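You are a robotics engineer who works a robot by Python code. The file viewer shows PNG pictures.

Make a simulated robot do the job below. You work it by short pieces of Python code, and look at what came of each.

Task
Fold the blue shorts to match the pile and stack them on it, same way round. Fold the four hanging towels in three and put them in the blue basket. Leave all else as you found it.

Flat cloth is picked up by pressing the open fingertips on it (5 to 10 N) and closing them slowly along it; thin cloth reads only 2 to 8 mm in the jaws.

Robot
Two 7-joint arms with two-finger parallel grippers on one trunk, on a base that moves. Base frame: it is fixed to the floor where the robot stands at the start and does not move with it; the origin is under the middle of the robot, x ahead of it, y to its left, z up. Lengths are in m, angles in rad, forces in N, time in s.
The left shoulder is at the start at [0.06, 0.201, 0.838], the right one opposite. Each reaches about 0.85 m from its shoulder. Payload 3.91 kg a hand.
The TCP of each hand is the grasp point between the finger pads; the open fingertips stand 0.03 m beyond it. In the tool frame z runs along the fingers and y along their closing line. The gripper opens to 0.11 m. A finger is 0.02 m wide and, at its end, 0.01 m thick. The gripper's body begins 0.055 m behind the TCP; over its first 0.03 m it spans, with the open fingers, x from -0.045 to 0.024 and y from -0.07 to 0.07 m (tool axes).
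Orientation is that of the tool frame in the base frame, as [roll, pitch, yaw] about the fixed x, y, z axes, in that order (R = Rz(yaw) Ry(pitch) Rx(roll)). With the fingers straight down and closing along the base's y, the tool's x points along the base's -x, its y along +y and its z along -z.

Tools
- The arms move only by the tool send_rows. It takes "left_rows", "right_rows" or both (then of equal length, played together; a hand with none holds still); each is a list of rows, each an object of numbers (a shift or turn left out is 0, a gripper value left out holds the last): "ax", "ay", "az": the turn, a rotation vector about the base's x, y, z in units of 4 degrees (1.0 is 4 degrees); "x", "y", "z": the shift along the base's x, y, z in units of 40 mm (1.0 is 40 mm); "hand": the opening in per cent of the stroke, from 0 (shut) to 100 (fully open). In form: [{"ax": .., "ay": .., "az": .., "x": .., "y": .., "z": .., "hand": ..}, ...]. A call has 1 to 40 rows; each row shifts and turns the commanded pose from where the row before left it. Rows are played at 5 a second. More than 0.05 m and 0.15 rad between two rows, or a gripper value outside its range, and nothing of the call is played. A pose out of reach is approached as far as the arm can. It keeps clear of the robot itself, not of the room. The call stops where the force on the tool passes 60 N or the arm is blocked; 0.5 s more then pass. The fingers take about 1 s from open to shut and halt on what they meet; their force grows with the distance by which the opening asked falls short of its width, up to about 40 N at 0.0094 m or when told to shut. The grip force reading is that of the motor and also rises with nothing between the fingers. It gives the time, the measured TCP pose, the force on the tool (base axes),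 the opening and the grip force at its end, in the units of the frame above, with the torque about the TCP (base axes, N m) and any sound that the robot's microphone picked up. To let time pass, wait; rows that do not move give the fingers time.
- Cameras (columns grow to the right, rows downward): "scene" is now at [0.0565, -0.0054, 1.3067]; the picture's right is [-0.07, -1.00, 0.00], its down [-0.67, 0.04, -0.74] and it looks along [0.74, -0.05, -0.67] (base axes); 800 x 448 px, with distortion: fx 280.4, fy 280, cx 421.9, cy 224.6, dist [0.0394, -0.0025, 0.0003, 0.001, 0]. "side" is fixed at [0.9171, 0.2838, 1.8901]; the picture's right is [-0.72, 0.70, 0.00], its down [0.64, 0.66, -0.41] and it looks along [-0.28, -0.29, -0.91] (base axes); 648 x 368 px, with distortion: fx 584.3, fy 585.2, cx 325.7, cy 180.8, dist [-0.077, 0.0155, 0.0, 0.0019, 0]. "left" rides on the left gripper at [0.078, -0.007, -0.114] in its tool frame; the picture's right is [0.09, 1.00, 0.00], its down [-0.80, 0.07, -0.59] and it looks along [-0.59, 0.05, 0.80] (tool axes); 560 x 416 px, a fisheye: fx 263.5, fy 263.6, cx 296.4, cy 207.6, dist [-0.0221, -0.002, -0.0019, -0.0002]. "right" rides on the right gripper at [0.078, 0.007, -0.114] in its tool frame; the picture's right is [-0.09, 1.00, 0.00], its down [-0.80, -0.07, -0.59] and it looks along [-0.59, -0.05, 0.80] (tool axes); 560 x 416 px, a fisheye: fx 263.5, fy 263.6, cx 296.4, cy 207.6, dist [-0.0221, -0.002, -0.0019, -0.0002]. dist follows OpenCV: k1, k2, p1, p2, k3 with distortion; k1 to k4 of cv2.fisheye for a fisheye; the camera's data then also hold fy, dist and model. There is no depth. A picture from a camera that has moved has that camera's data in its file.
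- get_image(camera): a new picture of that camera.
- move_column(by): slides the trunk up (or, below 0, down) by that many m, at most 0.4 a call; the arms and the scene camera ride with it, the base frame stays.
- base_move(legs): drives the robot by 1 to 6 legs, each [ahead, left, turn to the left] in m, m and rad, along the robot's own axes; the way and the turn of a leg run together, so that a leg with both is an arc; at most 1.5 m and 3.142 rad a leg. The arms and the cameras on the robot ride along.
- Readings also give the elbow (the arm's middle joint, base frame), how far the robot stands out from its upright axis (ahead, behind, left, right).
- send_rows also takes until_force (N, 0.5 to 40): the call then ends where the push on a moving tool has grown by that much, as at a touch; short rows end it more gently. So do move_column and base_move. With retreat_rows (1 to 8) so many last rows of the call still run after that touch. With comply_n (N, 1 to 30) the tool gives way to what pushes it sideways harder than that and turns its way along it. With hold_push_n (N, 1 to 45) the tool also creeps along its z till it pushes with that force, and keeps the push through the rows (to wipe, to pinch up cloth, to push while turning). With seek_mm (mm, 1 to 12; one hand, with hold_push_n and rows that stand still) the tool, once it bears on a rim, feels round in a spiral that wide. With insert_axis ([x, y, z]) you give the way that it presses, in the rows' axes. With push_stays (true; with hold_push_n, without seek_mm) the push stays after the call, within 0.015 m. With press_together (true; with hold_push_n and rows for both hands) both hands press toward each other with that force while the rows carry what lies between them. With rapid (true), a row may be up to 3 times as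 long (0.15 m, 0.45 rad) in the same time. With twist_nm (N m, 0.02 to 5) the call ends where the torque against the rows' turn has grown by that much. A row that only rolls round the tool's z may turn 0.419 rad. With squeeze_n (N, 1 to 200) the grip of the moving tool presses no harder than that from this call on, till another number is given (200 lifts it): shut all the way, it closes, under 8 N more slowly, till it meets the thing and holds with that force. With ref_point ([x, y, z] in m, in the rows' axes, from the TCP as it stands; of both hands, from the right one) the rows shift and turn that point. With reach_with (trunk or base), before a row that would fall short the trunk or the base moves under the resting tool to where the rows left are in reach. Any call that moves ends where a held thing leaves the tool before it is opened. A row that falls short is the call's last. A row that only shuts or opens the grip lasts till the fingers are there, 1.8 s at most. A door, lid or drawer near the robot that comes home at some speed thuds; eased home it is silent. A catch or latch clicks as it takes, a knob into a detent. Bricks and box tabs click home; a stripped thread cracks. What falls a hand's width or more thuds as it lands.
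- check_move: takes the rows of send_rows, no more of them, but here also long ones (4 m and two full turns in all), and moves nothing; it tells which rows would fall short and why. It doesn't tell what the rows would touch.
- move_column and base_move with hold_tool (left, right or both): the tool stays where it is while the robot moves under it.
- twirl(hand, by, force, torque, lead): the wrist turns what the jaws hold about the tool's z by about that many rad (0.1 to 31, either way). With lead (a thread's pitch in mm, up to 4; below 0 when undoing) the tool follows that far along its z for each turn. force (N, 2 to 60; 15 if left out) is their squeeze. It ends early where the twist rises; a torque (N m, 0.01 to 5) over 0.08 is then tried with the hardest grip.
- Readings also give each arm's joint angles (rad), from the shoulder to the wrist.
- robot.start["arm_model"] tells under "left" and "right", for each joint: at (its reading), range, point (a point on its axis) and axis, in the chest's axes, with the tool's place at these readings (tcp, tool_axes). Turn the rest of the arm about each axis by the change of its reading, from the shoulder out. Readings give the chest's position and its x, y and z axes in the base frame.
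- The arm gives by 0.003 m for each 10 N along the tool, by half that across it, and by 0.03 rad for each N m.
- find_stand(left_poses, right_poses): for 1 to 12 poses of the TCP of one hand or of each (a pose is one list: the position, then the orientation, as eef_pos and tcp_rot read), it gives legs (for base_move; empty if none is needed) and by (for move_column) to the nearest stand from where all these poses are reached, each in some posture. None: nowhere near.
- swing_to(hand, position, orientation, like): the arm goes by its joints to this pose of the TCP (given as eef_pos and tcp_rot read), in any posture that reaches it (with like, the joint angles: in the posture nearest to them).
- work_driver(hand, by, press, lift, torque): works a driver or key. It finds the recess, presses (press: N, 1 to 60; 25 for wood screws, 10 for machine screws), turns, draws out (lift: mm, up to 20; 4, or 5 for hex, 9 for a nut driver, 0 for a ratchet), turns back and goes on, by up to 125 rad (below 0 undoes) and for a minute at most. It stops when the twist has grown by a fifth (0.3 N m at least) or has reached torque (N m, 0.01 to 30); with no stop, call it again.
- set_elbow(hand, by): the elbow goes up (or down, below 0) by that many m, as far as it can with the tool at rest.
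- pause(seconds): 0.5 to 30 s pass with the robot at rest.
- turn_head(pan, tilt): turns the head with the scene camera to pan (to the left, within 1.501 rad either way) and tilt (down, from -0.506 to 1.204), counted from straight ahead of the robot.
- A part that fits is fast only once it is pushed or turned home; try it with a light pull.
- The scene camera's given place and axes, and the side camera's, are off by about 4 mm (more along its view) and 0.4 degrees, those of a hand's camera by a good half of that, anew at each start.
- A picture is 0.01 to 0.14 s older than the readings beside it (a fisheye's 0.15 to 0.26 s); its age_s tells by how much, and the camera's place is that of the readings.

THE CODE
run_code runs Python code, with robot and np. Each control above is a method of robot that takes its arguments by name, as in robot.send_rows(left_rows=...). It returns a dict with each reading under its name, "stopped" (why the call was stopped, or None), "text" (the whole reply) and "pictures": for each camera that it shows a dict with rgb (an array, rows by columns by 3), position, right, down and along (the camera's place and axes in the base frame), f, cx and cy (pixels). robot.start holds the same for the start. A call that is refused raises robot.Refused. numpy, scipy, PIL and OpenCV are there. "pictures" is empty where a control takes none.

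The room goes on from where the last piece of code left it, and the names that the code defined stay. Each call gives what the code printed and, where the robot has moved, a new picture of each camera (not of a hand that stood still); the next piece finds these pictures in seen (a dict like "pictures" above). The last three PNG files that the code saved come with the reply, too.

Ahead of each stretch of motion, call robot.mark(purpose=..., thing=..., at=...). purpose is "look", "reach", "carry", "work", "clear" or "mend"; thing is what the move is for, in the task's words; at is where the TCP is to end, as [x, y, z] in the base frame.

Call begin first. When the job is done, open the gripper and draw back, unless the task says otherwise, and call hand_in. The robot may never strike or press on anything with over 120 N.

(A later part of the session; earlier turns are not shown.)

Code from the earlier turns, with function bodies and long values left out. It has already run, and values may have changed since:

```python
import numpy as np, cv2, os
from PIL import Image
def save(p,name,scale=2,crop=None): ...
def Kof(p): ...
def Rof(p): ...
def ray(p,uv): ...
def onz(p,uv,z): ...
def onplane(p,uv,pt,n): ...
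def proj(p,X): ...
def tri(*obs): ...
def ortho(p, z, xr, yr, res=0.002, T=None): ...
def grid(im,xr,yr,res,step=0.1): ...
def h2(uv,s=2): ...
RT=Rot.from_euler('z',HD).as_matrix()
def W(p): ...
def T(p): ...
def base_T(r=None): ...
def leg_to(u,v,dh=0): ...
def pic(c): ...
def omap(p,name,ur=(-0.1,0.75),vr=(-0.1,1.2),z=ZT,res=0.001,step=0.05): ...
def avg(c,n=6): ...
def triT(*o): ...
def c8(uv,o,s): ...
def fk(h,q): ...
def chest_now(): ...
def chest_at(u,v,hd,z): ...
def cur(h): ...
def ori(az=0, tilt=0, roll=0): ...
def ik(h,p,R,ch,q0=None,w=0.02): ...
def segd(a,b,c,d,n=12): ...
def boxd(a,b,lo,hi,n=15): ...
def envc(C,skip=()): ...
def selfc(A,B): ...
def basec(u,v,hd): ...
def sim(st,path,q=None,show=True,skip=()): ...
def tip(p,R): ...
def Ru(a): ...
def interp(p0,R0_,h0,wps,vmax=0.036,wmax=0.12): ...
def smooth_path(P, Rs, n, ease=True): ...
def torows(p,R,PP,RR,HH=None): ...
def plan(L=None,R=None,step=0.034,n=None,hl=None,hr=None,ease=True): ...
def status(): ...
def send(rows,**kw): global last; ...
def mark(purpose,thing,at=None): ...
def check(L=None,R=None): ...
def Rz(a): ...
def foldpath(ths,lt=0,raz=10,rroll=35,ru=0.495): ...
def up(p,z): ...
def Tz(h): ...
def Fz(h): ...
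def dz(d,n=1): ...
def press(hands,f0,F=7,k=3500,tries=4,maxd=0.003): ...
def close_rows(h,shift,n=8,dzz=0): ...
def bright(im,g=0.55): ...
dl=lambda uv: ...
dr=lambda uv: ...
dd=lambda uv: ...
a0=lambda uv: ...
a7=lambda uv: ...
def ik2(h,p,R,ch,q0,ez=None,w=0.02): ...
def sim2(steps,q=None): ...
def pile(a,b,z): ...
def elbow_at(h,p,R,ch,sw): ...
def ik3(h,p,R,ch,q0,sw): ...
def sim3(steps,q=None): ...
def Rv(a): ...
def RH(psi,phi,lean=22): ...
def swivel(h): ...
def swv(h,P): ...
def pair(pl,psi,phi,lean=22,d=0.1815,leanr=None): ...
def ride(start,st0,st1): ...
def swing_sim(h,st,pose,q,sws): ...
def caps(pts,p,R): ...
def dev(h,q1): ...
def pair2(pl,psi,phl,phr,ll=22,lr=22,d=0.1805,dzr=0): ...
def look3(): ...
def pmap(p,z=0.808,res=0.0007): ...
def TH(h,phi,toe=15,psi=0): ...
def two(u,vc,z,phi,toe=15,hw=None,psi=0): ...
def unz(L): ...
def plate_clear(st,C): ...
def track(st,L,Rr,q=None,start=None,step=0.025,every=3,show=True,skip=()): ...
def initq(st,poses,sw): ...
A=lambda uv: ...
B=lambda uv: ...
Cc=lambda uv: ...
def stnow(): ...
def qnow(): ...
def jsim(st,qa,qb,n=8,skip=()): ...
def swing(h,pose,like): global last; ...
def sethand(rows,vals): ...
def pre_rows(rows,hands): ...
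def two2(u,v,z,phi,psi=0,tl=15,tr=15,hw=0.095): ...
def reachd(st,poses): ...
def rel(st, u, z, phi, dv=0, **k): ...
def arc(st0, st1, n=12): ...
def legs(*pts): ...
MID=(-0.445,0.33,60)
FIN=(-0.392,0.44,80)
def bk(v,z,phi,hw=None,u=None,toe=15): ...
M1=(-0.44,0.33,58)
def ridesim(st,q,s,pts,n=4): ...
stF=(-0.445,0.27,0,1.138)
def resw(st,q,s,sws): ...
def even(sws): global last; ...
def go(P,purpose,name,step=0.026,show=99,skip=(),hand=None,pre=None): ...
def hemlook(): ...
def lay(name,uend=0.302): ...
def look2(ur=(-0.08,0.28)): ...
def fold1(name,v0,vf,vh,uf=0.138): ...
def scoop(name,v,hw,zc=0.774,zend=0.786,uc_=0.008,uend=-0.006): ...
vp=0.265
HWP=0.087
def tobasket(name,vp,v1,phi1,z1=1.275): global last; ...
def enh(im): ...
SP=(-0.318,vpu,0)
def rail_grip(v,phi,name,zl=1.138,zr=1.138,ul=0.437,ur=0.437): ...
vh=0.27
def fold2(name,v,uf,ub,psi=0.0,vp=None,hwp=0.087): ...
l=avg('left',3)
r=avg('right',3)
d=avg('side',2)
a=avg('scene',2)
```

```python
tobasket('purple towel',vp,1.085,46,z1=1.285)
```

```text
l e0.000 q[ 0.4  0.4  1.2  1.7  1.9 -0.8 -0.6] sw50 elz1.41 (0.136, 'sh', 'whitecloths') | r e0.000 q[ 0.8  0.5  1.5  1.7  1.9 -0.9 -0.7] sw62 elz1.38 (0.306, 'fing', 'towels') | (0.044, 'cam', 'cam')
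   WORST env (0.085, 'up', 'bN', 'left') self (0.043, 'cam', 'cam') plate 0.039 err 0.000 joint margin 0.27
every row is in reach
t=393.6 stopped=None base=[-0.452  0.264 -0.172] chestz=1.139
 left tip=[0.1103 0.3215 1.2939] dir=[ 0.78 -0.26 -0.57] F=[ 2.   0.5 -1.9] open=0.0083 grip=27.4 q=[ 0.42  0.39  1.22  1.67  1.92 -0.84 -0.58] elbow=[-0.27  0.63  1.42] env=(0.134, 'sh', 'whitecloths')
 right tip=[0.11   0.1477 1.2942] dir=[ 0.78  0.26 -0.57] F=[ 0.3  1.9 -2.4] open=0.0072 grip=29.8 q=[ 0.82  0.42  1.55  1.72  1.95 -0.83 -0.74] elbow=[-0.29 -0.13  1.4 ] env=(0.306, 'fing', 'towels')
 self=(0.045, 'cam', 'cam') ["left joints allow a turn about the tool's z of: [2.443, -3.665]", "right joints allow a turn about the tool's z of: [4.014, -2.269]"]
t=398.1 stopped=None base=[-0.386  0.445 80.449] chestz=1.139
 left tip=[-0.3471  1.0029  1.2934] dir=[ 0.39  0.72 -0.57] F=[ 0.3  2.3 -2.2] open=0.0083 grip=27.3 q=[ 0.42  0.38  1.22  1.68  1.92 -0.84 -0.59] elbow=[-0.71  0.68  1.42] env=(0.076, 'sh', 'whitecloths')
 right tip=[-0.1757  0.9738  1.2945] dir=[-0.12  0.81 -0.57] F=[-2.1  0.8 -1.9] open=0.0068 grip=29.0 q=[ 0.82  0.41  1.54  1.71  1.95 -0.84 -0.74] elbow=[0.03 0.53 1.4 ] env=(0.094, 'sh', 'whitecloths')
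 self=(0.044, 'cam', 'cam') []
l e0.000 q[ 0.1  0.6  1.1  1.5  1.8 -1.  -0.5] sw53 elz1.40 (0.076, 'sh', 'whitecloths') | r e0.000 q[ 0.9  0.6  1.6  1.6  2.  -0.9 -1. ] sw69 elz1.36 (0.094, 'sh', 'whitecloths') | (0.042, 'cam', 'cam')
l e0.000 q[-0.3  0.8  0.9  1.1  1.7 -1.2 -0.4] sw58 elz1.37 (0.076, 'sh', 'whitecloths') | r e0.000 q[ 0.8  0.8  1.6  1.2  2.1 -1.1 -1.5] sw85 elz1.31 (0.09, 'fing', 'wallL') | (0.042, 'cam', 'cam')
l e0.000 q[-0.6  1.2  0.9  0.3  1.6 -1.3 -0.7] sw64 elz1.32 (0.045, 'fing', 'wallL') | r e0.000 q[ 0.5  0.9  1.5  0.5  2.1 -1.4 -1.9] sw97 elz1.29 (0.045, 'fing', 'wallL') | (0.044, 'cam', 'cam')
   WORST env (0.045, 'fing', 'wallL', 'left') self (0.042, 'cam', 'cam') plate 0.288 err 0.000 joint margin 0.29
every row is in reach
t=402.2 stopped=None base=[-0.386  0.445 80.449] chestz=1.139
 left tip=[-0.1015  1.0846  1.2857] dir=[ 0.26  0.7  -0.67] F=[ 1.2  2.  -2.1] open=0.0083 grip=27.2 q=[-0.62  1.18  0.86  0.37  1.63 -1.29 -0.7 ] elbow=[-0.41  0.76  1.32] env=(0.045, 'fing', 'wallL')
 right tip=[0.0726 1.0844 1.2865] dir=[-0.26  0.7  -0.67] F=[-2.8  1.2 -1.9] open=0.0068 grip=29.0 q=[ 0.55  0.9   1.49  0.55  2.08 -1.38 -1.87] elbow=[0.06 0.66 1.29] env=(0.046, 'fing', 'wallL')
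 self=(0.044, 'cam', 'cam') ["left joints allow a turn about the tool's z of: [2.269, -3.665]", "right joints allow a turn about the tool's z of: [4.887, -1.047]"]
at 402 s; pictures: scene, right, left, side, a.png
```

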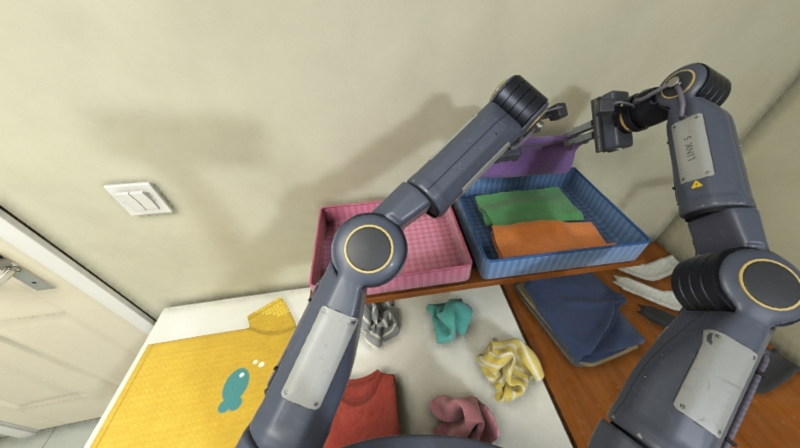

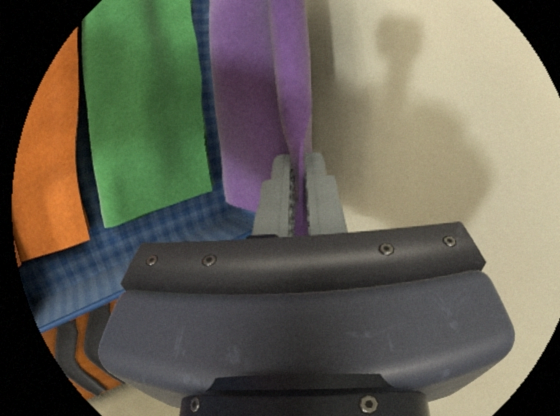

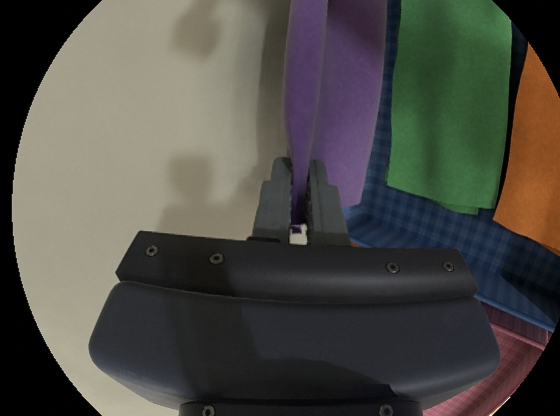

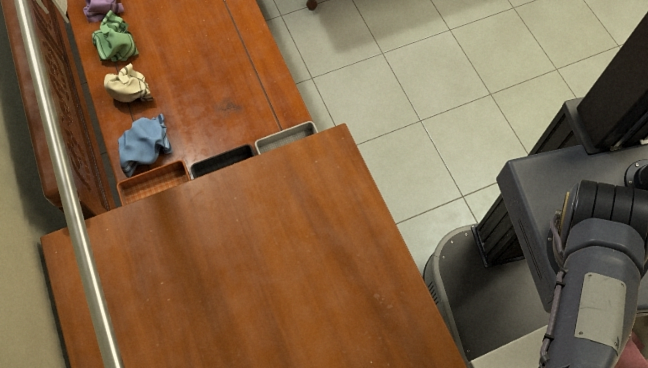

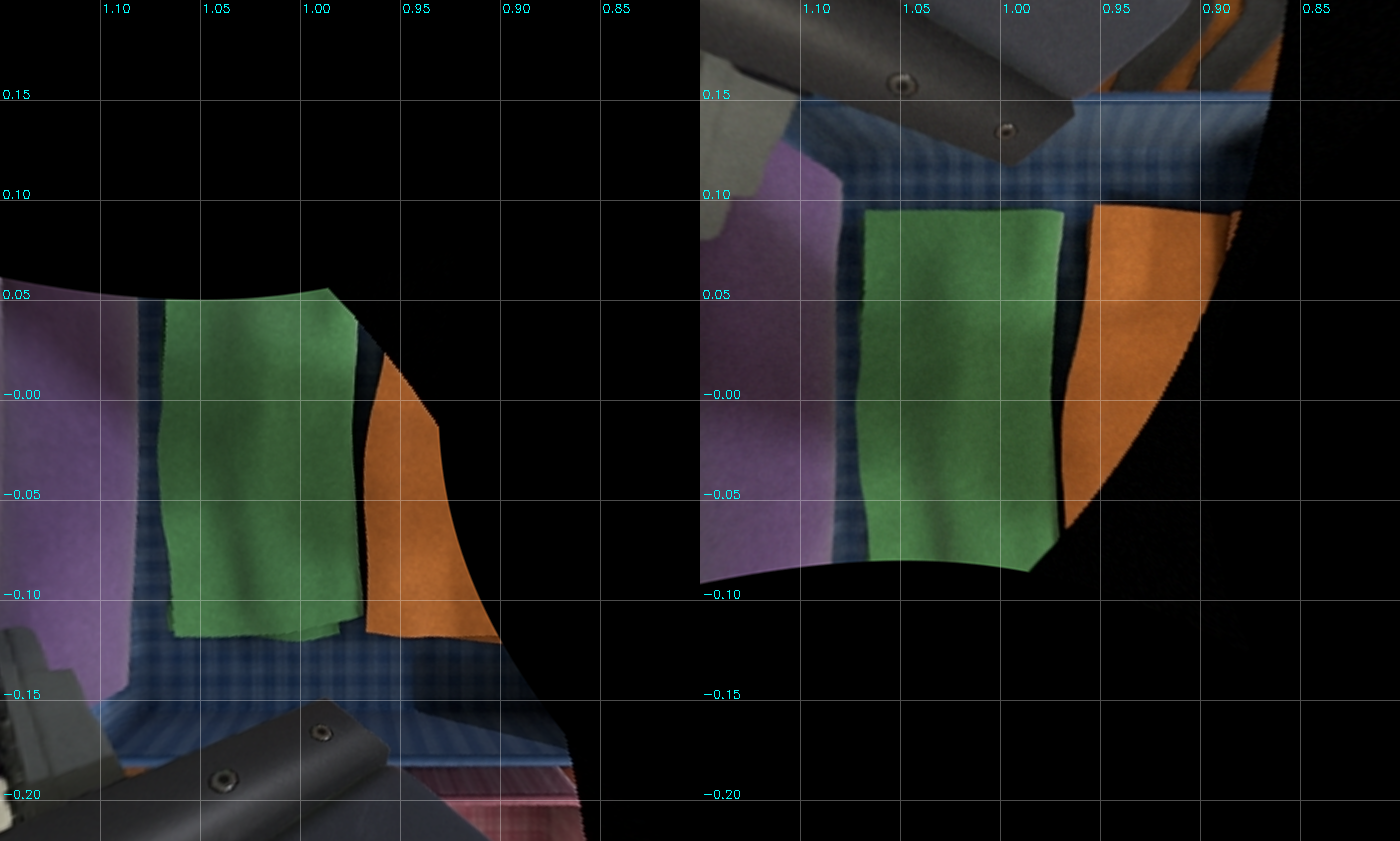

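```python
go(unz([bk(1.092,1.245,45),bk(1.090,1.218,44),bk(1.072,1.205,42),bk(1.044,1.183,40),bk(1.018,1.156,38)]),'carry','purple towel',step=0.014,show=4)
l=avg('left',2); r=avg('right',2)
Image.fromarray(np.hstack([omap(l,None,(-0.22,0.2),(0.8,1.15),z=1.145,res=0.0005),omap(r,None,(-0.22,0.2),(0.8,1.15),z=1.145,res=0.0005)])).save('a.png')
```

```text
l e0.000 q[-0.5  1.2  0.9  0.6  1.6 -1.2 -0.5] sw61 elz1.31 (0.047, 'fing', 'bF') | r e0.000 q[ 0.7  1.   1.5  0.8  2.1 -1.3 -1.8] sw93 elz1.26 (0.047, 'fing', 'bF') | (0.044, 'cam', 'cam')
l e0.000 q[-0.4  1.1  0.9  1.   1.6 -1.2 -0.3] sw58 elz1.32 (0.029, 'body', 'bL') | r e0.000 q[ 1.   0.9  1.5  1.1  2.1 -1.2 -1.7] sw88 elz1.25 (0.029, 'body', 'bR') | (0.044, 'cam', 'cam')
   WORST env (0.029, 'body', 'bL', 'left') self (0.044, 'cam', 'cam') plate 0.289 err 0.000 joint margin 0.37
every row is in reach
t=405.5 stopped=None base=[-0.386  0.445 80.449] chestz=1.139
 left tip=[-0.1013  1.0166  1.1551] dir=[ 0.26  0.6  -0.76] F=[ 1.3  2.2 -1.4] open=0.0083 grip=26.8 q=[-0.41  1.11  0.85  1.02  1.63 -1.2  -0.23] elbow=[-0.47  0.8   1.32] env=(0.028, 'body', 'bL')
 right tip=[0.0731 1.0181 1.1551] dir=[-0.25  0.59 -0.76] F=[-3.3  0.7 -1.3] open=0.0068 grip=29.3 q=[ 0.96  0.94  1.53  1.14  2.11 -1.21 -1.7 ] elbow=[0.12 0.58 1.25] env=(0.029, 'body', 'bR')
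 self=(0.044, 'cam', 'cam') ["left joints allow a turn about the tool's z of: [2.618, -3.142]", "right joints allow a turn about the tool's z of: [5.061, -1.222]"]
at 405 s; pictures: scene, right, left, side, a.png
```

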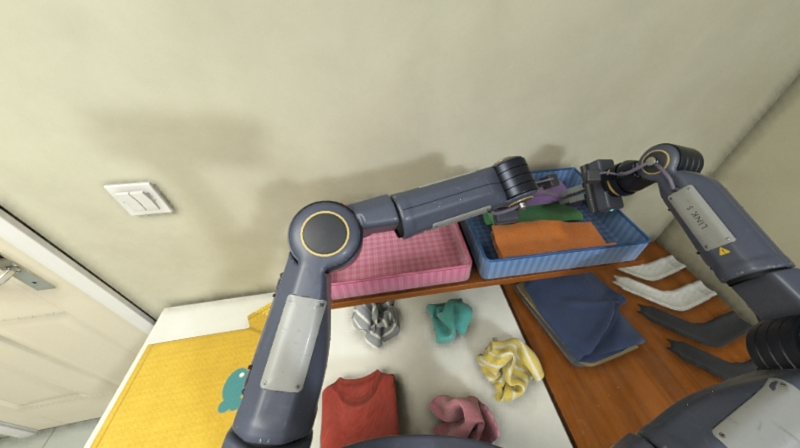

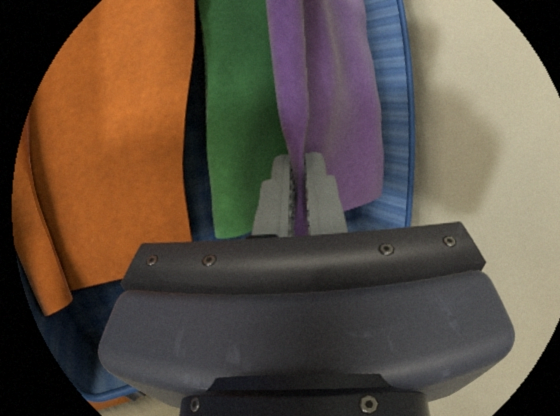

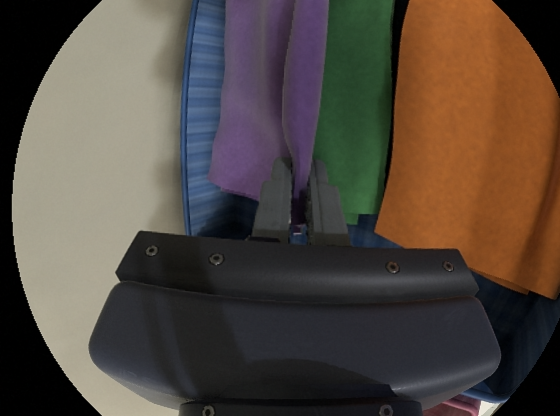

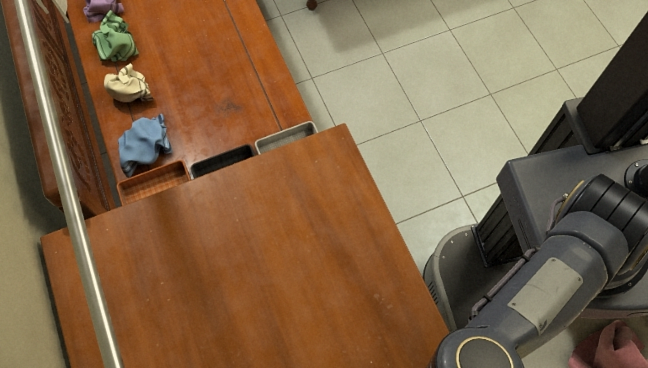

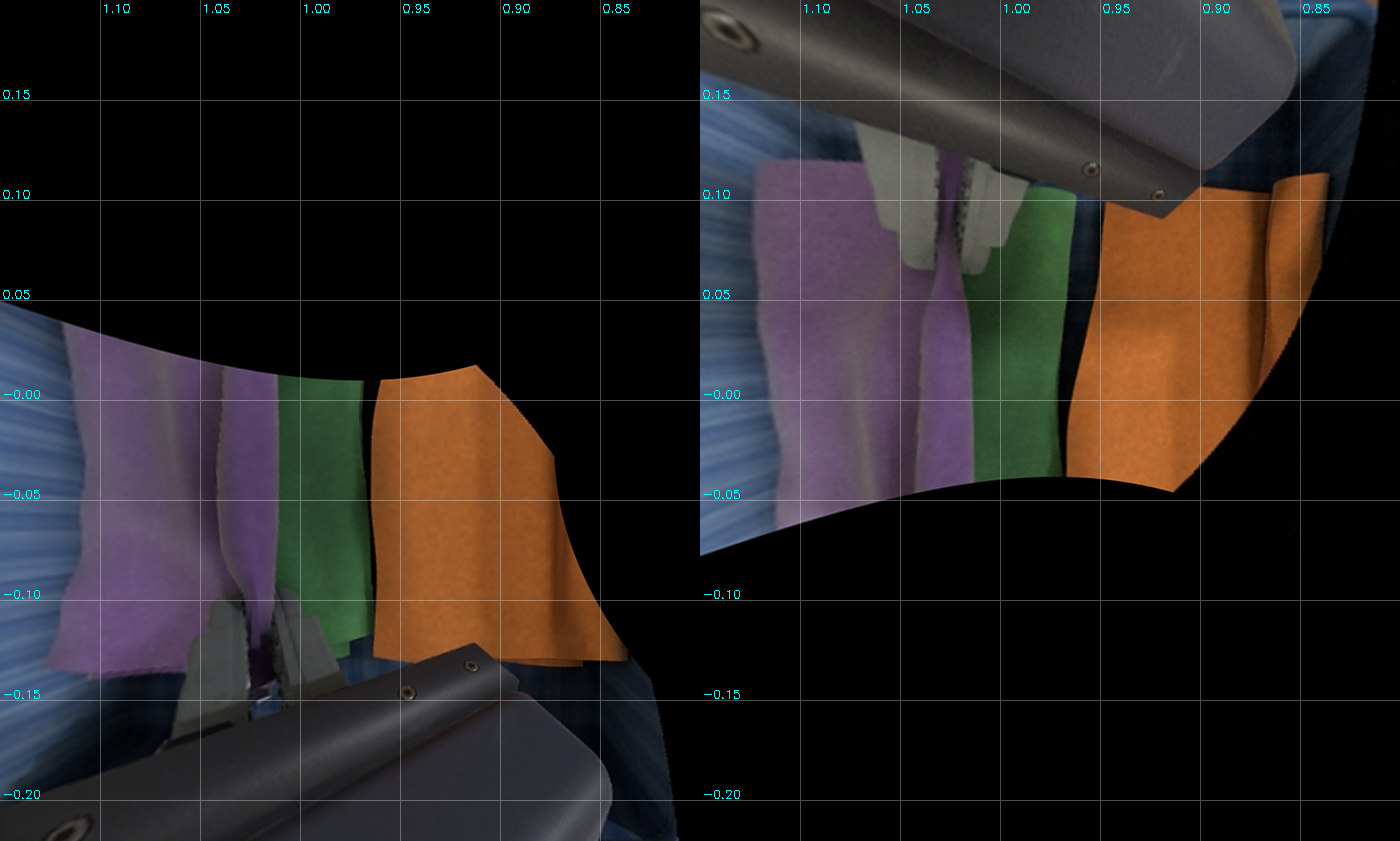

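```python
mark('carry','purple towel',bk(1.010,1.153,39)[0][0])
send(plan(*unz([bk(1.010,1.153,39)]),n=2,ease=False))
go(unz([bk(0.976,1.196,39),bk(0.94,1.243,43),two2(-0.20,0.88,1.26,52,84,hw=0.09)]),'clear','purple towel',step=0.026,show=5,hand=[(0,20),(0.35,20),(0.8,55),(1,55)],pre=[20,20])
a=avg('scene',3)
save(a,'b.png',4,crop=(440,140,680,300))
omap(a,'a.png',(-0.22,0.2),(0.8,1.15),z=1.15,res=0.0005)
```

```text
l e0.000 q[-0.5  1.   0.9  1.1  1.7 -1.3 -0.2] sw55 elz1.36 (0.075, 'body', 'bN') | r e0.000 q[ 1.2  0.8  1.7  1.3  2.2 -1.3 -1.7] sw89 elz1.28 (0.075, 'body', 'bN') | (0.044, 'cam', 'cam')
l e0.000 q[-0.4  0.8  0.9  1.4  1.6 -1.3 -0.1] sw50 elz1.40 (0.076, 'sh', 'whitecloths') | r e0.000 q[ 1.5  0.7  1.9  1.6  2.2 -1.1 -1.5] sw87 elz1.29 (0.091, 'body', 'bN') | (0.045, 'cam', 'cam')
l e0.000 q[ 0.1  0.3  1.1  1.9  1.8 -1.  -0.1] sw36 elz1.44 (0.076, 'sh', 'whitecloths') | r e0.000 q[ 1.6  0.5  2.2  2.   2.1 -0.8 -1. ] sw69 elz1.35 (0.086, 'fing', 'bN') | (0.05, 'cam', 'cam')
   WORST env (0.038, 'body', 'bL', 'left') self (0.044, 'cam', 'cam') plate 0.298 err 0.000 joint margin 0.37
every row is in reach
t=415.7 stopped=None base=[-0.386  0.445 80.449] chestz=1.139
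 left tip=[-0.2888  0.8904  1.2602] dir=[ 0.33  0.73 -0.6 ] F=[-0.5  2.6 -1.7] open=0.0608 grip=0.0 q=[ 0.08  0.33  1.14  1.89  1.8  -1.02 -0.1 ] elbow=[-0.67  0.66  1.44] env=(0.077, 'sh', 'whitecloths')
 right tip=[-0.1109  0.8706  1.2607] dir=[-0.18  0.78 -0.59] F=[-0.8  0.7 -1.7] open=0.0608 grip=0.1 q=[ 1.67  0.52  2.22  1.98  2.17 -0.81 -1.02] elbow=[0.07 0.41 1.36] env=(0.086, 'fing', 'bN')
 self=(0.048, 'cam', 'cam') ["left joints allow a turn about the tool's z of: [2.793, -3.142]", "right joints allow a turn about the tool's z of: [4.363, -2.094]"]
at 416 s; pictures: scene, right, left, side, b.png, a.png
```

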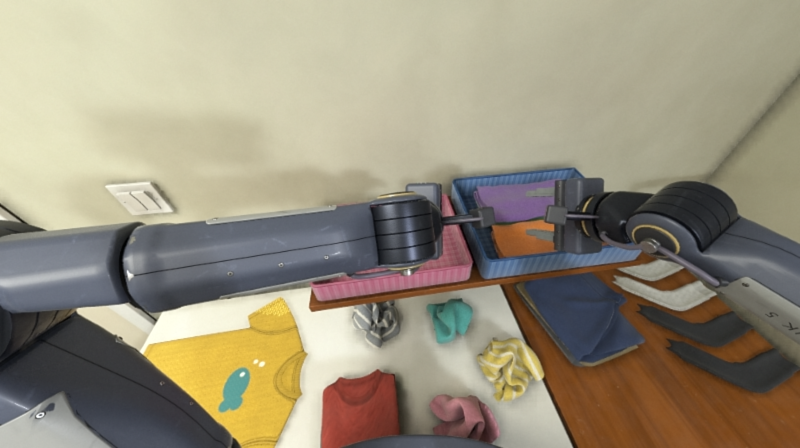

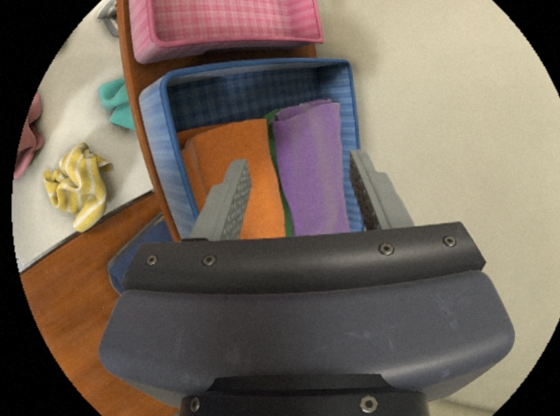

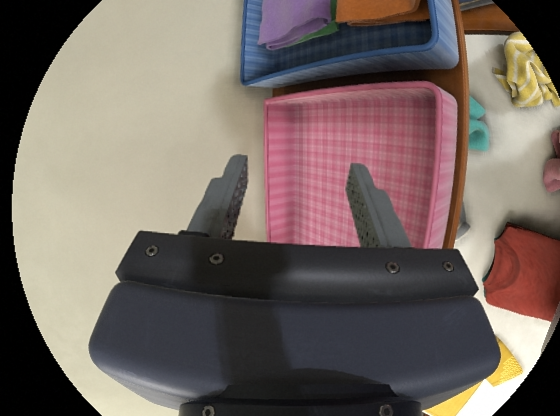

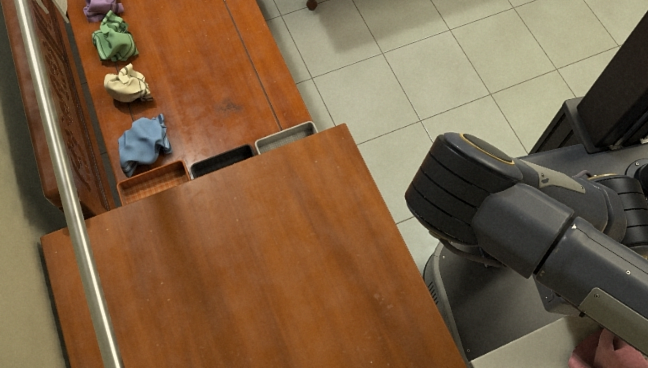

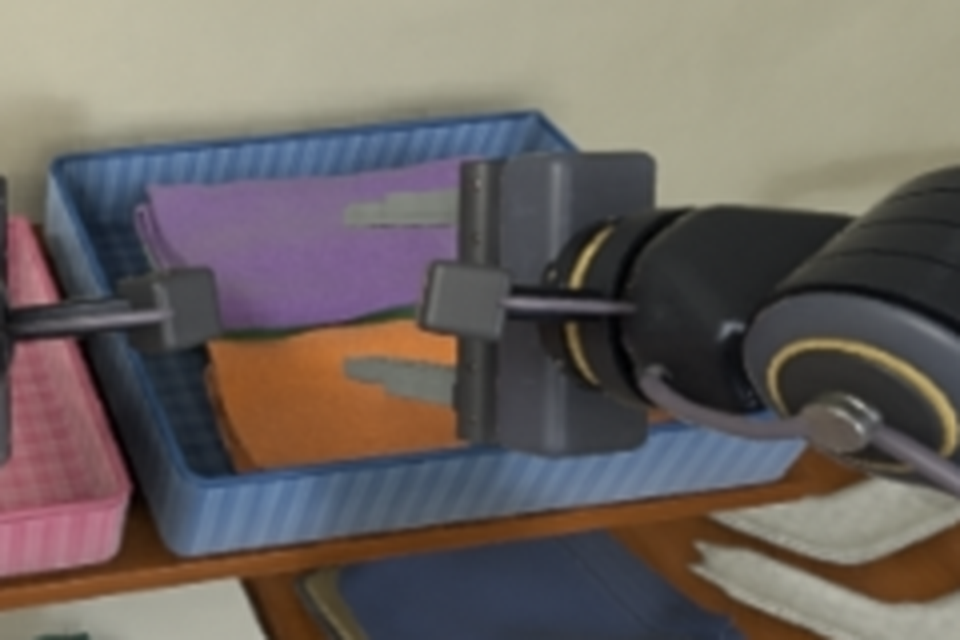

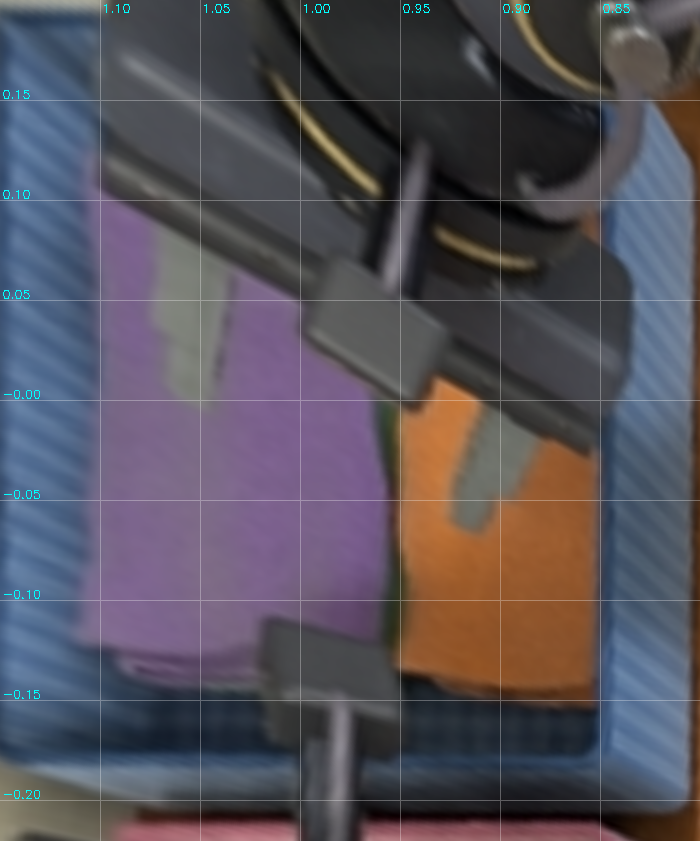

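```python
print(SP,MID,FIN,M1,stF)
for k,v_ in globals().copy().items():
    if isinstance(v_,dict) and 'towels' in v_: print(k,v_)
l=avg('left',3); r=avg('right',3)
save(np.hstack([bright(l['rgb'][0:130,220:460],0.7),bright(r['rgb'][40:170,140:380],0.7)]),'b.png',3.5)
```

```text
(-0.318, -0.013, 0) (-0.445, 0.33, 60) (-0.392, 0.44, 80) (-0.44, 0.33, 58) (-0.445, 0.27, 0, 1.138)
BOX {'shelf': ([-0.57, 0.825, 1.09], [0.19, 1.14, 1.11]), 'towels': ([0.42, -0.45, 1.11], [0.48, 0.72, 1.33]), 'wallL': ([-2, 1.135, 0], [1, 1.3, 2]), 'wallB': ([0.68, -2, 0], [0.9, 1.3, 2]), 'bracket': ([0.12, 0.95, 1.082], [0.15, 1.13, 1.09]), 'whitecloths': ([-0.9, 0.56, 0.7], [-0.03, 1.13, 0.845]), 'pink': ([-0.56, 0.818, 1.11], [-0.213, 1.06, 1.16]), 'bN': ([-0.19, 0.825, 1.11], [0.17, 0.836, 1.172]), 'bF': ([-0.19, 1.116, 1.11], [0.17, 1.127, 1.175]), 'bL': ([-0.196, 0.825, 1.11], [-0.187, 1.127, 1.172]), 'bR': ([0.16, 0.825, 1.11], [0.171, 1.127, 1.172])}
at 416 s; pictures: b.png
```

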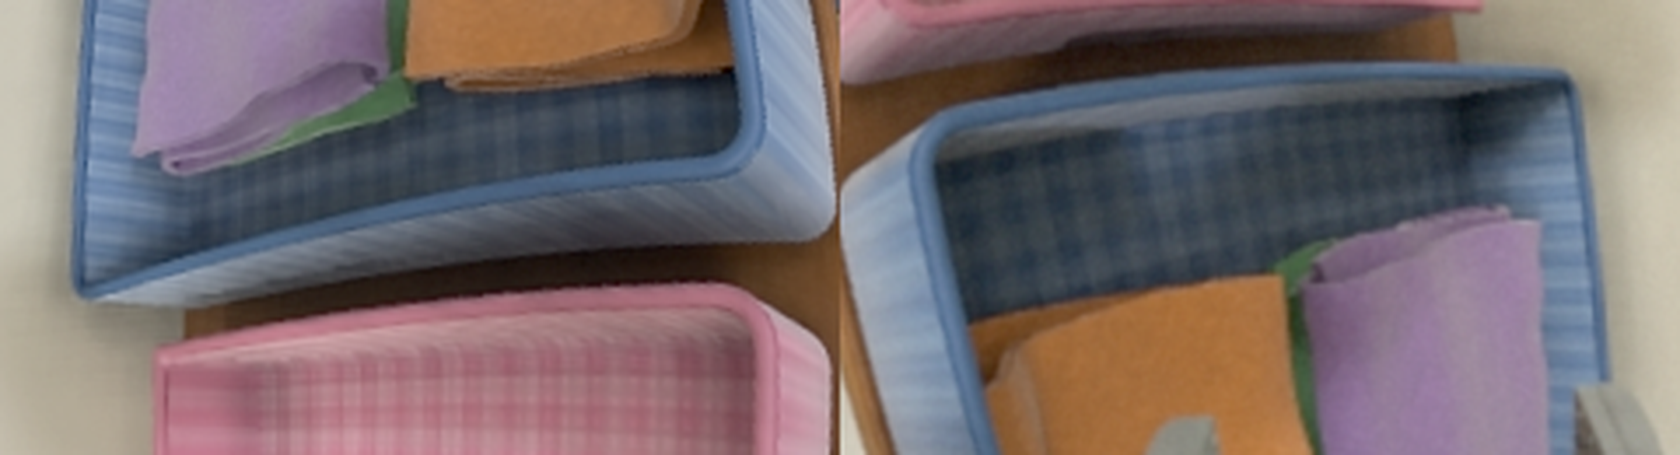

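```python
SW=(-0.332,-0.293,0)
pts=[(-0.445,0.33,60),(-0.385,0.0,8),SW]
stt,ss=ridesim(stnow(),qnow(),{h:cur(h) for h in ('left','right')},pts)
v=-0.293
P=unz([two(0.24,v-0.06,1.11,58,hw=0.09),two(0.32,v-0.01,1.03,105,hw=0.09),two(0.402,v,1.087,145,hw=0.09)])
q2,s2=track(stt,*P,q=qnow(),start=ss,every=3)
print(legs(*pts))
```

```text
ride worst (0.077, 'sh', 'whitecloths', 'left') base [0.059 0.026 0.052] tips [array([ 0.124, -0.314,  1.26 ]), array([ 0.134, -0.493,  1.261])]
l e0.000 q[ 0.1  0.4  1.1  1.9  1.7 -1.  -0.1] sw39 elz1.43 (0.276, 'fing', 'towels') | r e0.000 q[ 1.6  0.5  2.1  2.   2.1 -0.7 -1. ] sw60 elz1.37 (0.27, 'fing', 'towels') | (0.048, 'cam', 'cam')
l e0.000 q[ 0.2  0.5  1.   2.   1.4 -0.8  0.1] sw43 elz1.41 (0.23, 'fing', 'towels') | r e0.000 q[ 1.2  0.3  1.5  2.1  1.9 -0.3 -0.7] sw42 elz1.41 (0.226, 'fing', 'towels') | (0.048, 'cam', 'cam')
l e0.000 q[ 0.3  0.6  0.9  2.   1.1 -0.8  0.2] sw47 elz1.38 (0.192, 'fing', 'towels') | r e0.000 q[ 0.9  0.6  1.3  2.1  1.2 -0.5 -0.2] sw56 elz1.35 (0.189, 'fing', 'towels') | (0.049, 'cam', 'cam')
l e0.000 q[ 0.4  0.8  0.9  2.   0.6 -0.8  0.4] sw53 elz1.33 (0.162, 'fing', 'towels') | r e0.000 q[ 0.9  0.9  1.2  2.1  0.6 -0.7  0. ] sw70 elz1.26 (0.161, 'fing', 'towels') | (0.049, 'cam', 'cam')
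l e0.000 q[ 0.5  1.   0.8  2.   0.1 -1.   0.5] sw60 elz1.26 (0.146, 'fing', 'towels') | r e0.000 q[ 0.9  1.3  1.2  2.1  0.1 -0.9  0.1] sw83 elz1.15 (0.146, 'fing', 'towels') | (0.049, 'cam', 'cam')
l e0.000 q[ 0.5  1.2  0.7  1.9 -0.4 -1.1  0.6] sw64 elz1.19 (0.139, 'fing', 'towels') | r e0.000 q[ 0.9  1.5  1.1  2.  -0.4 -0.9  0.2] sw93 elz1.06 (0.139, 'fing', 'towels') | (0.05, 'cam', 'cam')
l e0.000 q[ 0.5  1.4  0.7  1.8 -0.7 -1.2  0.7] sw65 elz1.15 (0.125, 'fing', 'towels') | r e0.000 q[ 0.9  1.7  1.1  1.8 -0.9 -0.9  0.4] sw99 elz1.01 (0.125, 'fing', 'towels') | (0.05, 'cam', 'cam')
l e0.000 q[ 0.5  1.5  0.6  1.5 -0.9 -1.3  0.8] sw64 elz1.12 (0.1, 'fing', 'towels') | r e0.000 q[ 0.8  1.8  1.1  1.5 -1.3 -0.9  0.6] sw98 elz1.00 (0.1, 'fing', 'towels') | (0.05, 'cam', 'cam')
l e0.000 q[ 0.4  1.6  0.6  1.2 -1.1 -1.4  1. ] sw62 elz1.09 (0.069, 'fing', 'towels') | r e0.000 q[ 0.6  1.8  1.1  1.2 -1.5 -1.1  0.9] sw94 elz1.00 (0.068, 'fing', 'towels') | (0.05, 'cam', 'cam')
l e0.000 q[ 0.3  1.7  0.6  0.8 -1.2 -1.5  1.1] sw60 elz1.07 (0.027, 'fing', 'towels') | r e0.000 q[ 0.4  1.8  1.1  0.8 -1.7 -1.3  1.1] sw90 elz1.02 (0.027, 'fing', 'towels') | (0.05, 'cam', 'cam')
   WORST env (0.027, 'fing', 'towels', 'left') self (0.048, 'cam', 'cam') plate 0.168 err 0.000 joint margin 0.24
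[[-0.12867360737862177, 0.017180532116195947, -0.3568024488034024], [-0.13953107825751818, -0.31793373492457977, -0.9075712110370513], [0.03245860798522334, -0.2962239277849616, -0.13962634015954634]]
at 416 s; pictures: none, as the robot has not moved
```

```python
mark('reach','white towel',two(0.402,v,1.087,145,hw=0.09)[0][0])
last=robot.base_move(legs=legs(*pts)); status()
a=avg('scene',3); save(a,'b.png',2)
```

```text
t=421.5 stopped=None base=[-0.335 -0.299 -0.688] chestz=1.139
 left tip=[ 0.1224 -0.3253  1.2601] dir=[ 0.77 -0.21 -0.6 ] F=[ 2.1  1.2 -1.9] open=0.0608 grip=0.1 q=[ 0.08  0.33  1.14  1.89  1.8  -1.02 -0.1 ] elbow=[-0.16  0.02  1.44] env=(0.293, 'fing', 'towels')
 right tip=[ 0.1308 -0.5042  1.2604] dir=[ 0.75  0.3  -0.59] F=[ 0.8  1.2 -2.1] open=0.0608 grip=0.2 q=[ 1.67  0.52  2.22  1.98  2.17 -0.81 -1.02] elbow=[-0.3  -0.76  1.36] env=(0.29, 'fing', 'towels')
 self=(0.048, 'cam', 'cam') []
at 422 s; pictures: scene, right, left, side, b.png
```

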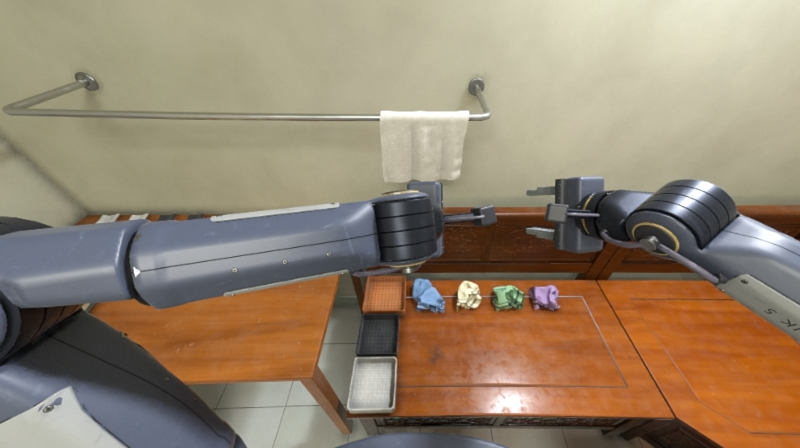

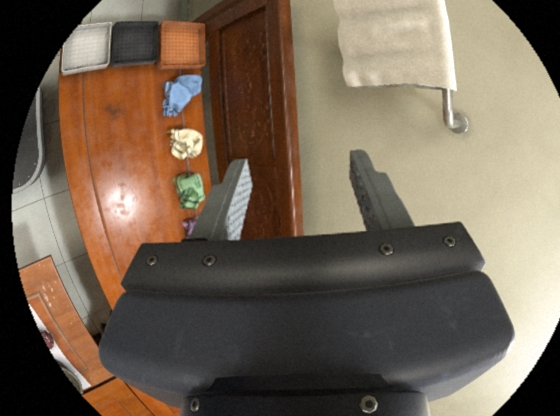

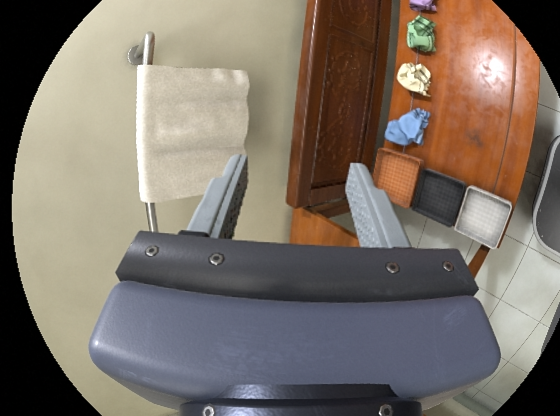

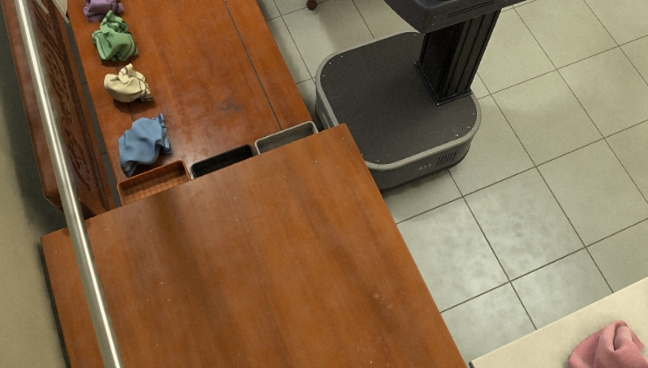

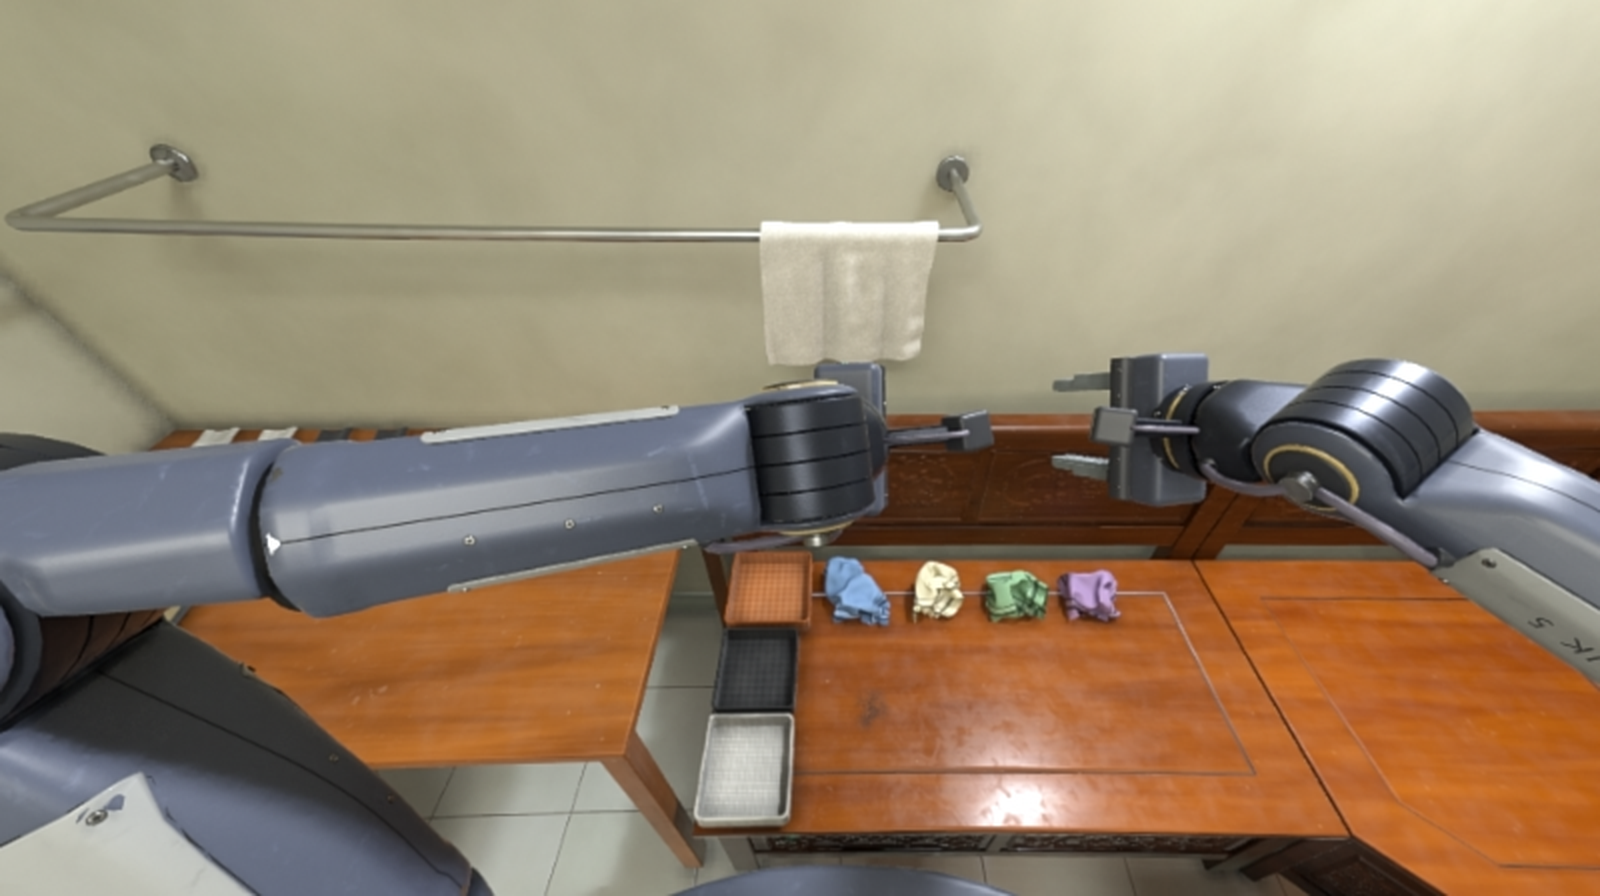

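```python
l=avg('left',3); r=avg('right',3)
save(np.hstack([l['rgb'][40:220,120:280],r['rgb'][0:180,320:480]]),'b.png',5)
def onu(p,uv,u):
    d=ray(p,uv); o=T(np.array(p['position'])); d=d@RT; return o+d*((u-o[0])/d[:,0])[:,None]
print(onu(a,[[384.5,182],[460.5,178],[381,113],[469,113]],0.44))
print(triT((a,[460.5,178]),(l,[248,72]),(r,[344,85])))
```

```text
[[ 0.44   -0.1908  1.1154]
 [ 0.44   -0.4226  1.1281]
 [ 0.44   -0.2016  1.325 ]
 [ 0.44   -0.4255  1.3237]]
(array([ 0.4123, -0.4133,  1.1426]), [0.0058, 0.0048, 0.0026])
at 422 s; pictures: b.png
```

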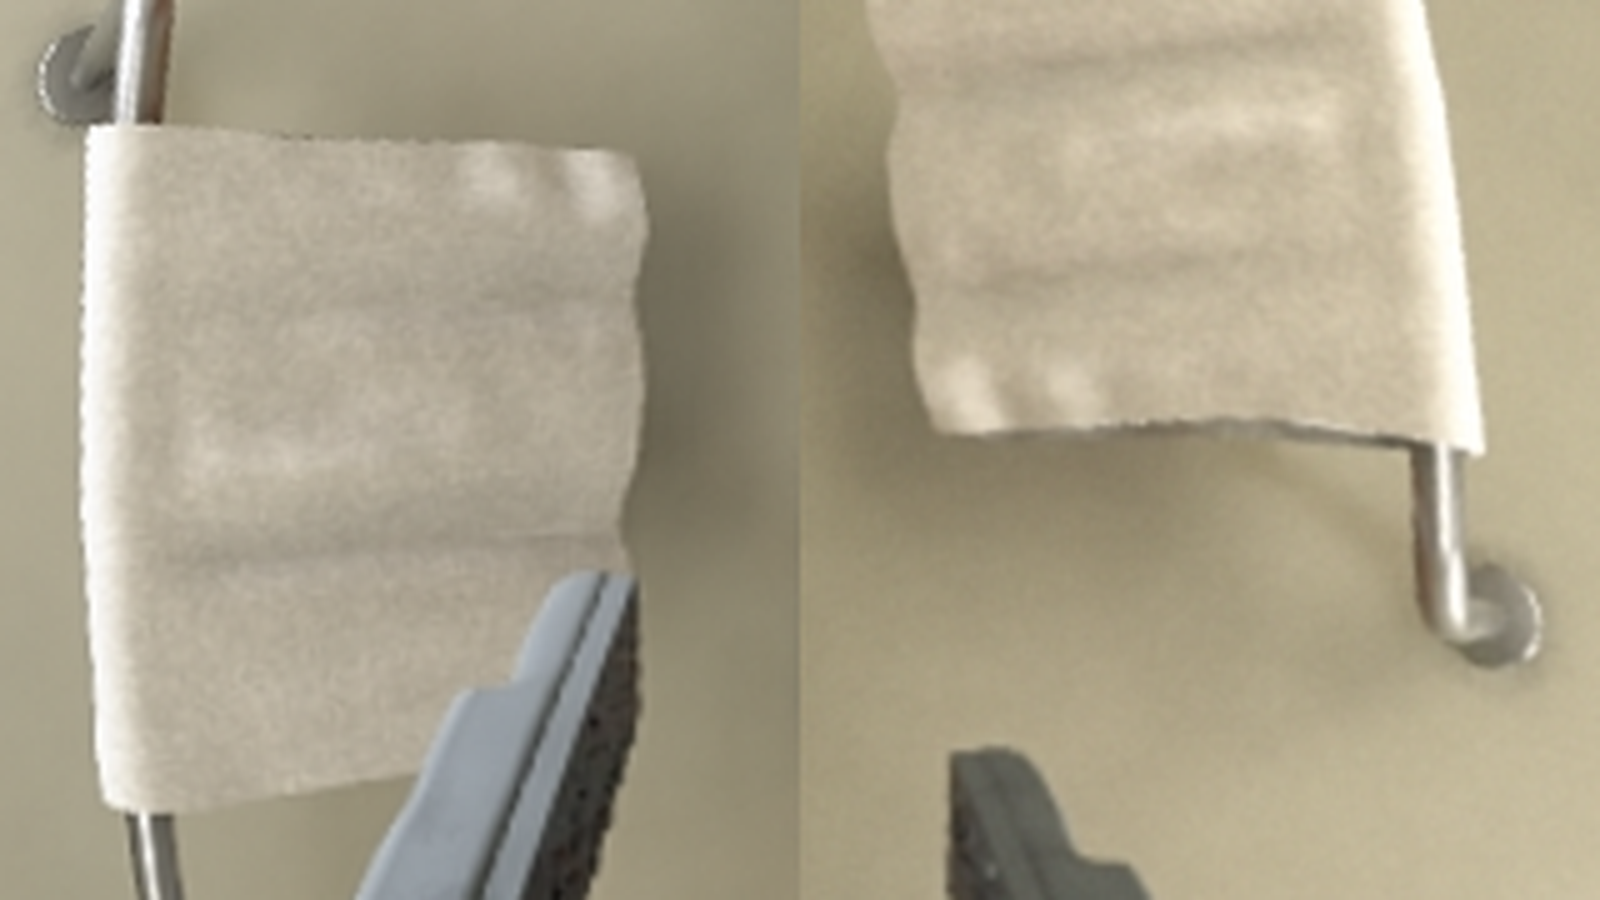

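```python
print(triT((l,[246,70.4]),(r,[347.6,86.4])))
print(onu(l,[[246,70.4],[138,65.5],[142,200]],0.44)); print(onu(r,[[347.6,86.4],[456,91]],0.44))
```

```text
(array([ 0.4336, -0.4131,  1.1349]), [0.0002, 0.0002])
[[ 0.44   -0.4138  1.1313]
 [ 0.44   -0.4171  1.326 ]
 [ 0.44   -0.1935  1.3233]]
[[ 0.44   -0.4123  1.1317]
 [ 0.44   -0.4206  1.3266]]
at 422 s; pictures: none, as the robot has not moved
```

```python
v=-0.297
go(unz([two(0.24,v-0.06,1.11,58,hw=0.09),two(0.32,v-0.01,1.03,105,hw=0.09),two(0.402,v,1.087,145,hw=0.09)]),'reach','white towel',step=0.038)
l=avg('left',3); r=avg('right',3)
save(np.hstack([bright(l['rgb'][0:260,150:450],0.8),bright(r['rgb'][0:260,150:450],0.8)]),'b.png',3)
```

```text
l e0.000 q[ 0.3  1.7  0.6  0.8 -1.2 -1.5  1.1] sw61 elz1.07 (0.027, 'fing', 'towels') | r e0.000 q[ 0.4  1.8  1.1  0.8 -1.7 -1.3  1.1] sw89 elz1.02 (0.027, 'fing', 'towels') | (0.05, 'cam', 'cam')
   WORST env (0.027, 'fing', 'towels', 'left') self (0.048, 'cam', 'cam') plate 0.171 err 0.000 joint margin 0.24
every row is in reach
t=426.8 stopped=None base=[-0.335 -0.298 -0.688] chestz=1.139
 left tip=[ 0.402  -0.2065  1.0872] dir=[ 0.55 -0.26  0.79] F=[ 4.6 -3.7  1. ] open=0.0608 grip=0.1 q=[ 0.32  1.65  0.6   0.85 -1.2  -1.51  1.12] elbow=[ 0.05 -0.01  1.08] env=(0.027, 'fing', 'towels')
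 right tip=[ 0.4023 -0.3867  1.0867] dir=[0.56 0.26 0.79] F=[ 2.5  4.  -4. ] open=0.0608 grip=0.0 q=[ 0.42  1.81  1.03  0.82 -1.64 -1.3   1.1 ] elbow=[ 0.02 -0.6   1.02] env=(0.027, 'fing', 'towels')
 self=(0.05, 'cam', 'cam') ["left joints allow a turn about the tool's z of: [4.538, -1.745]", "right joints allow a turn about the tool's z of: [1.745, -4.189]"]
at 427 s; pictures: scene, right, left, side, b.png
```

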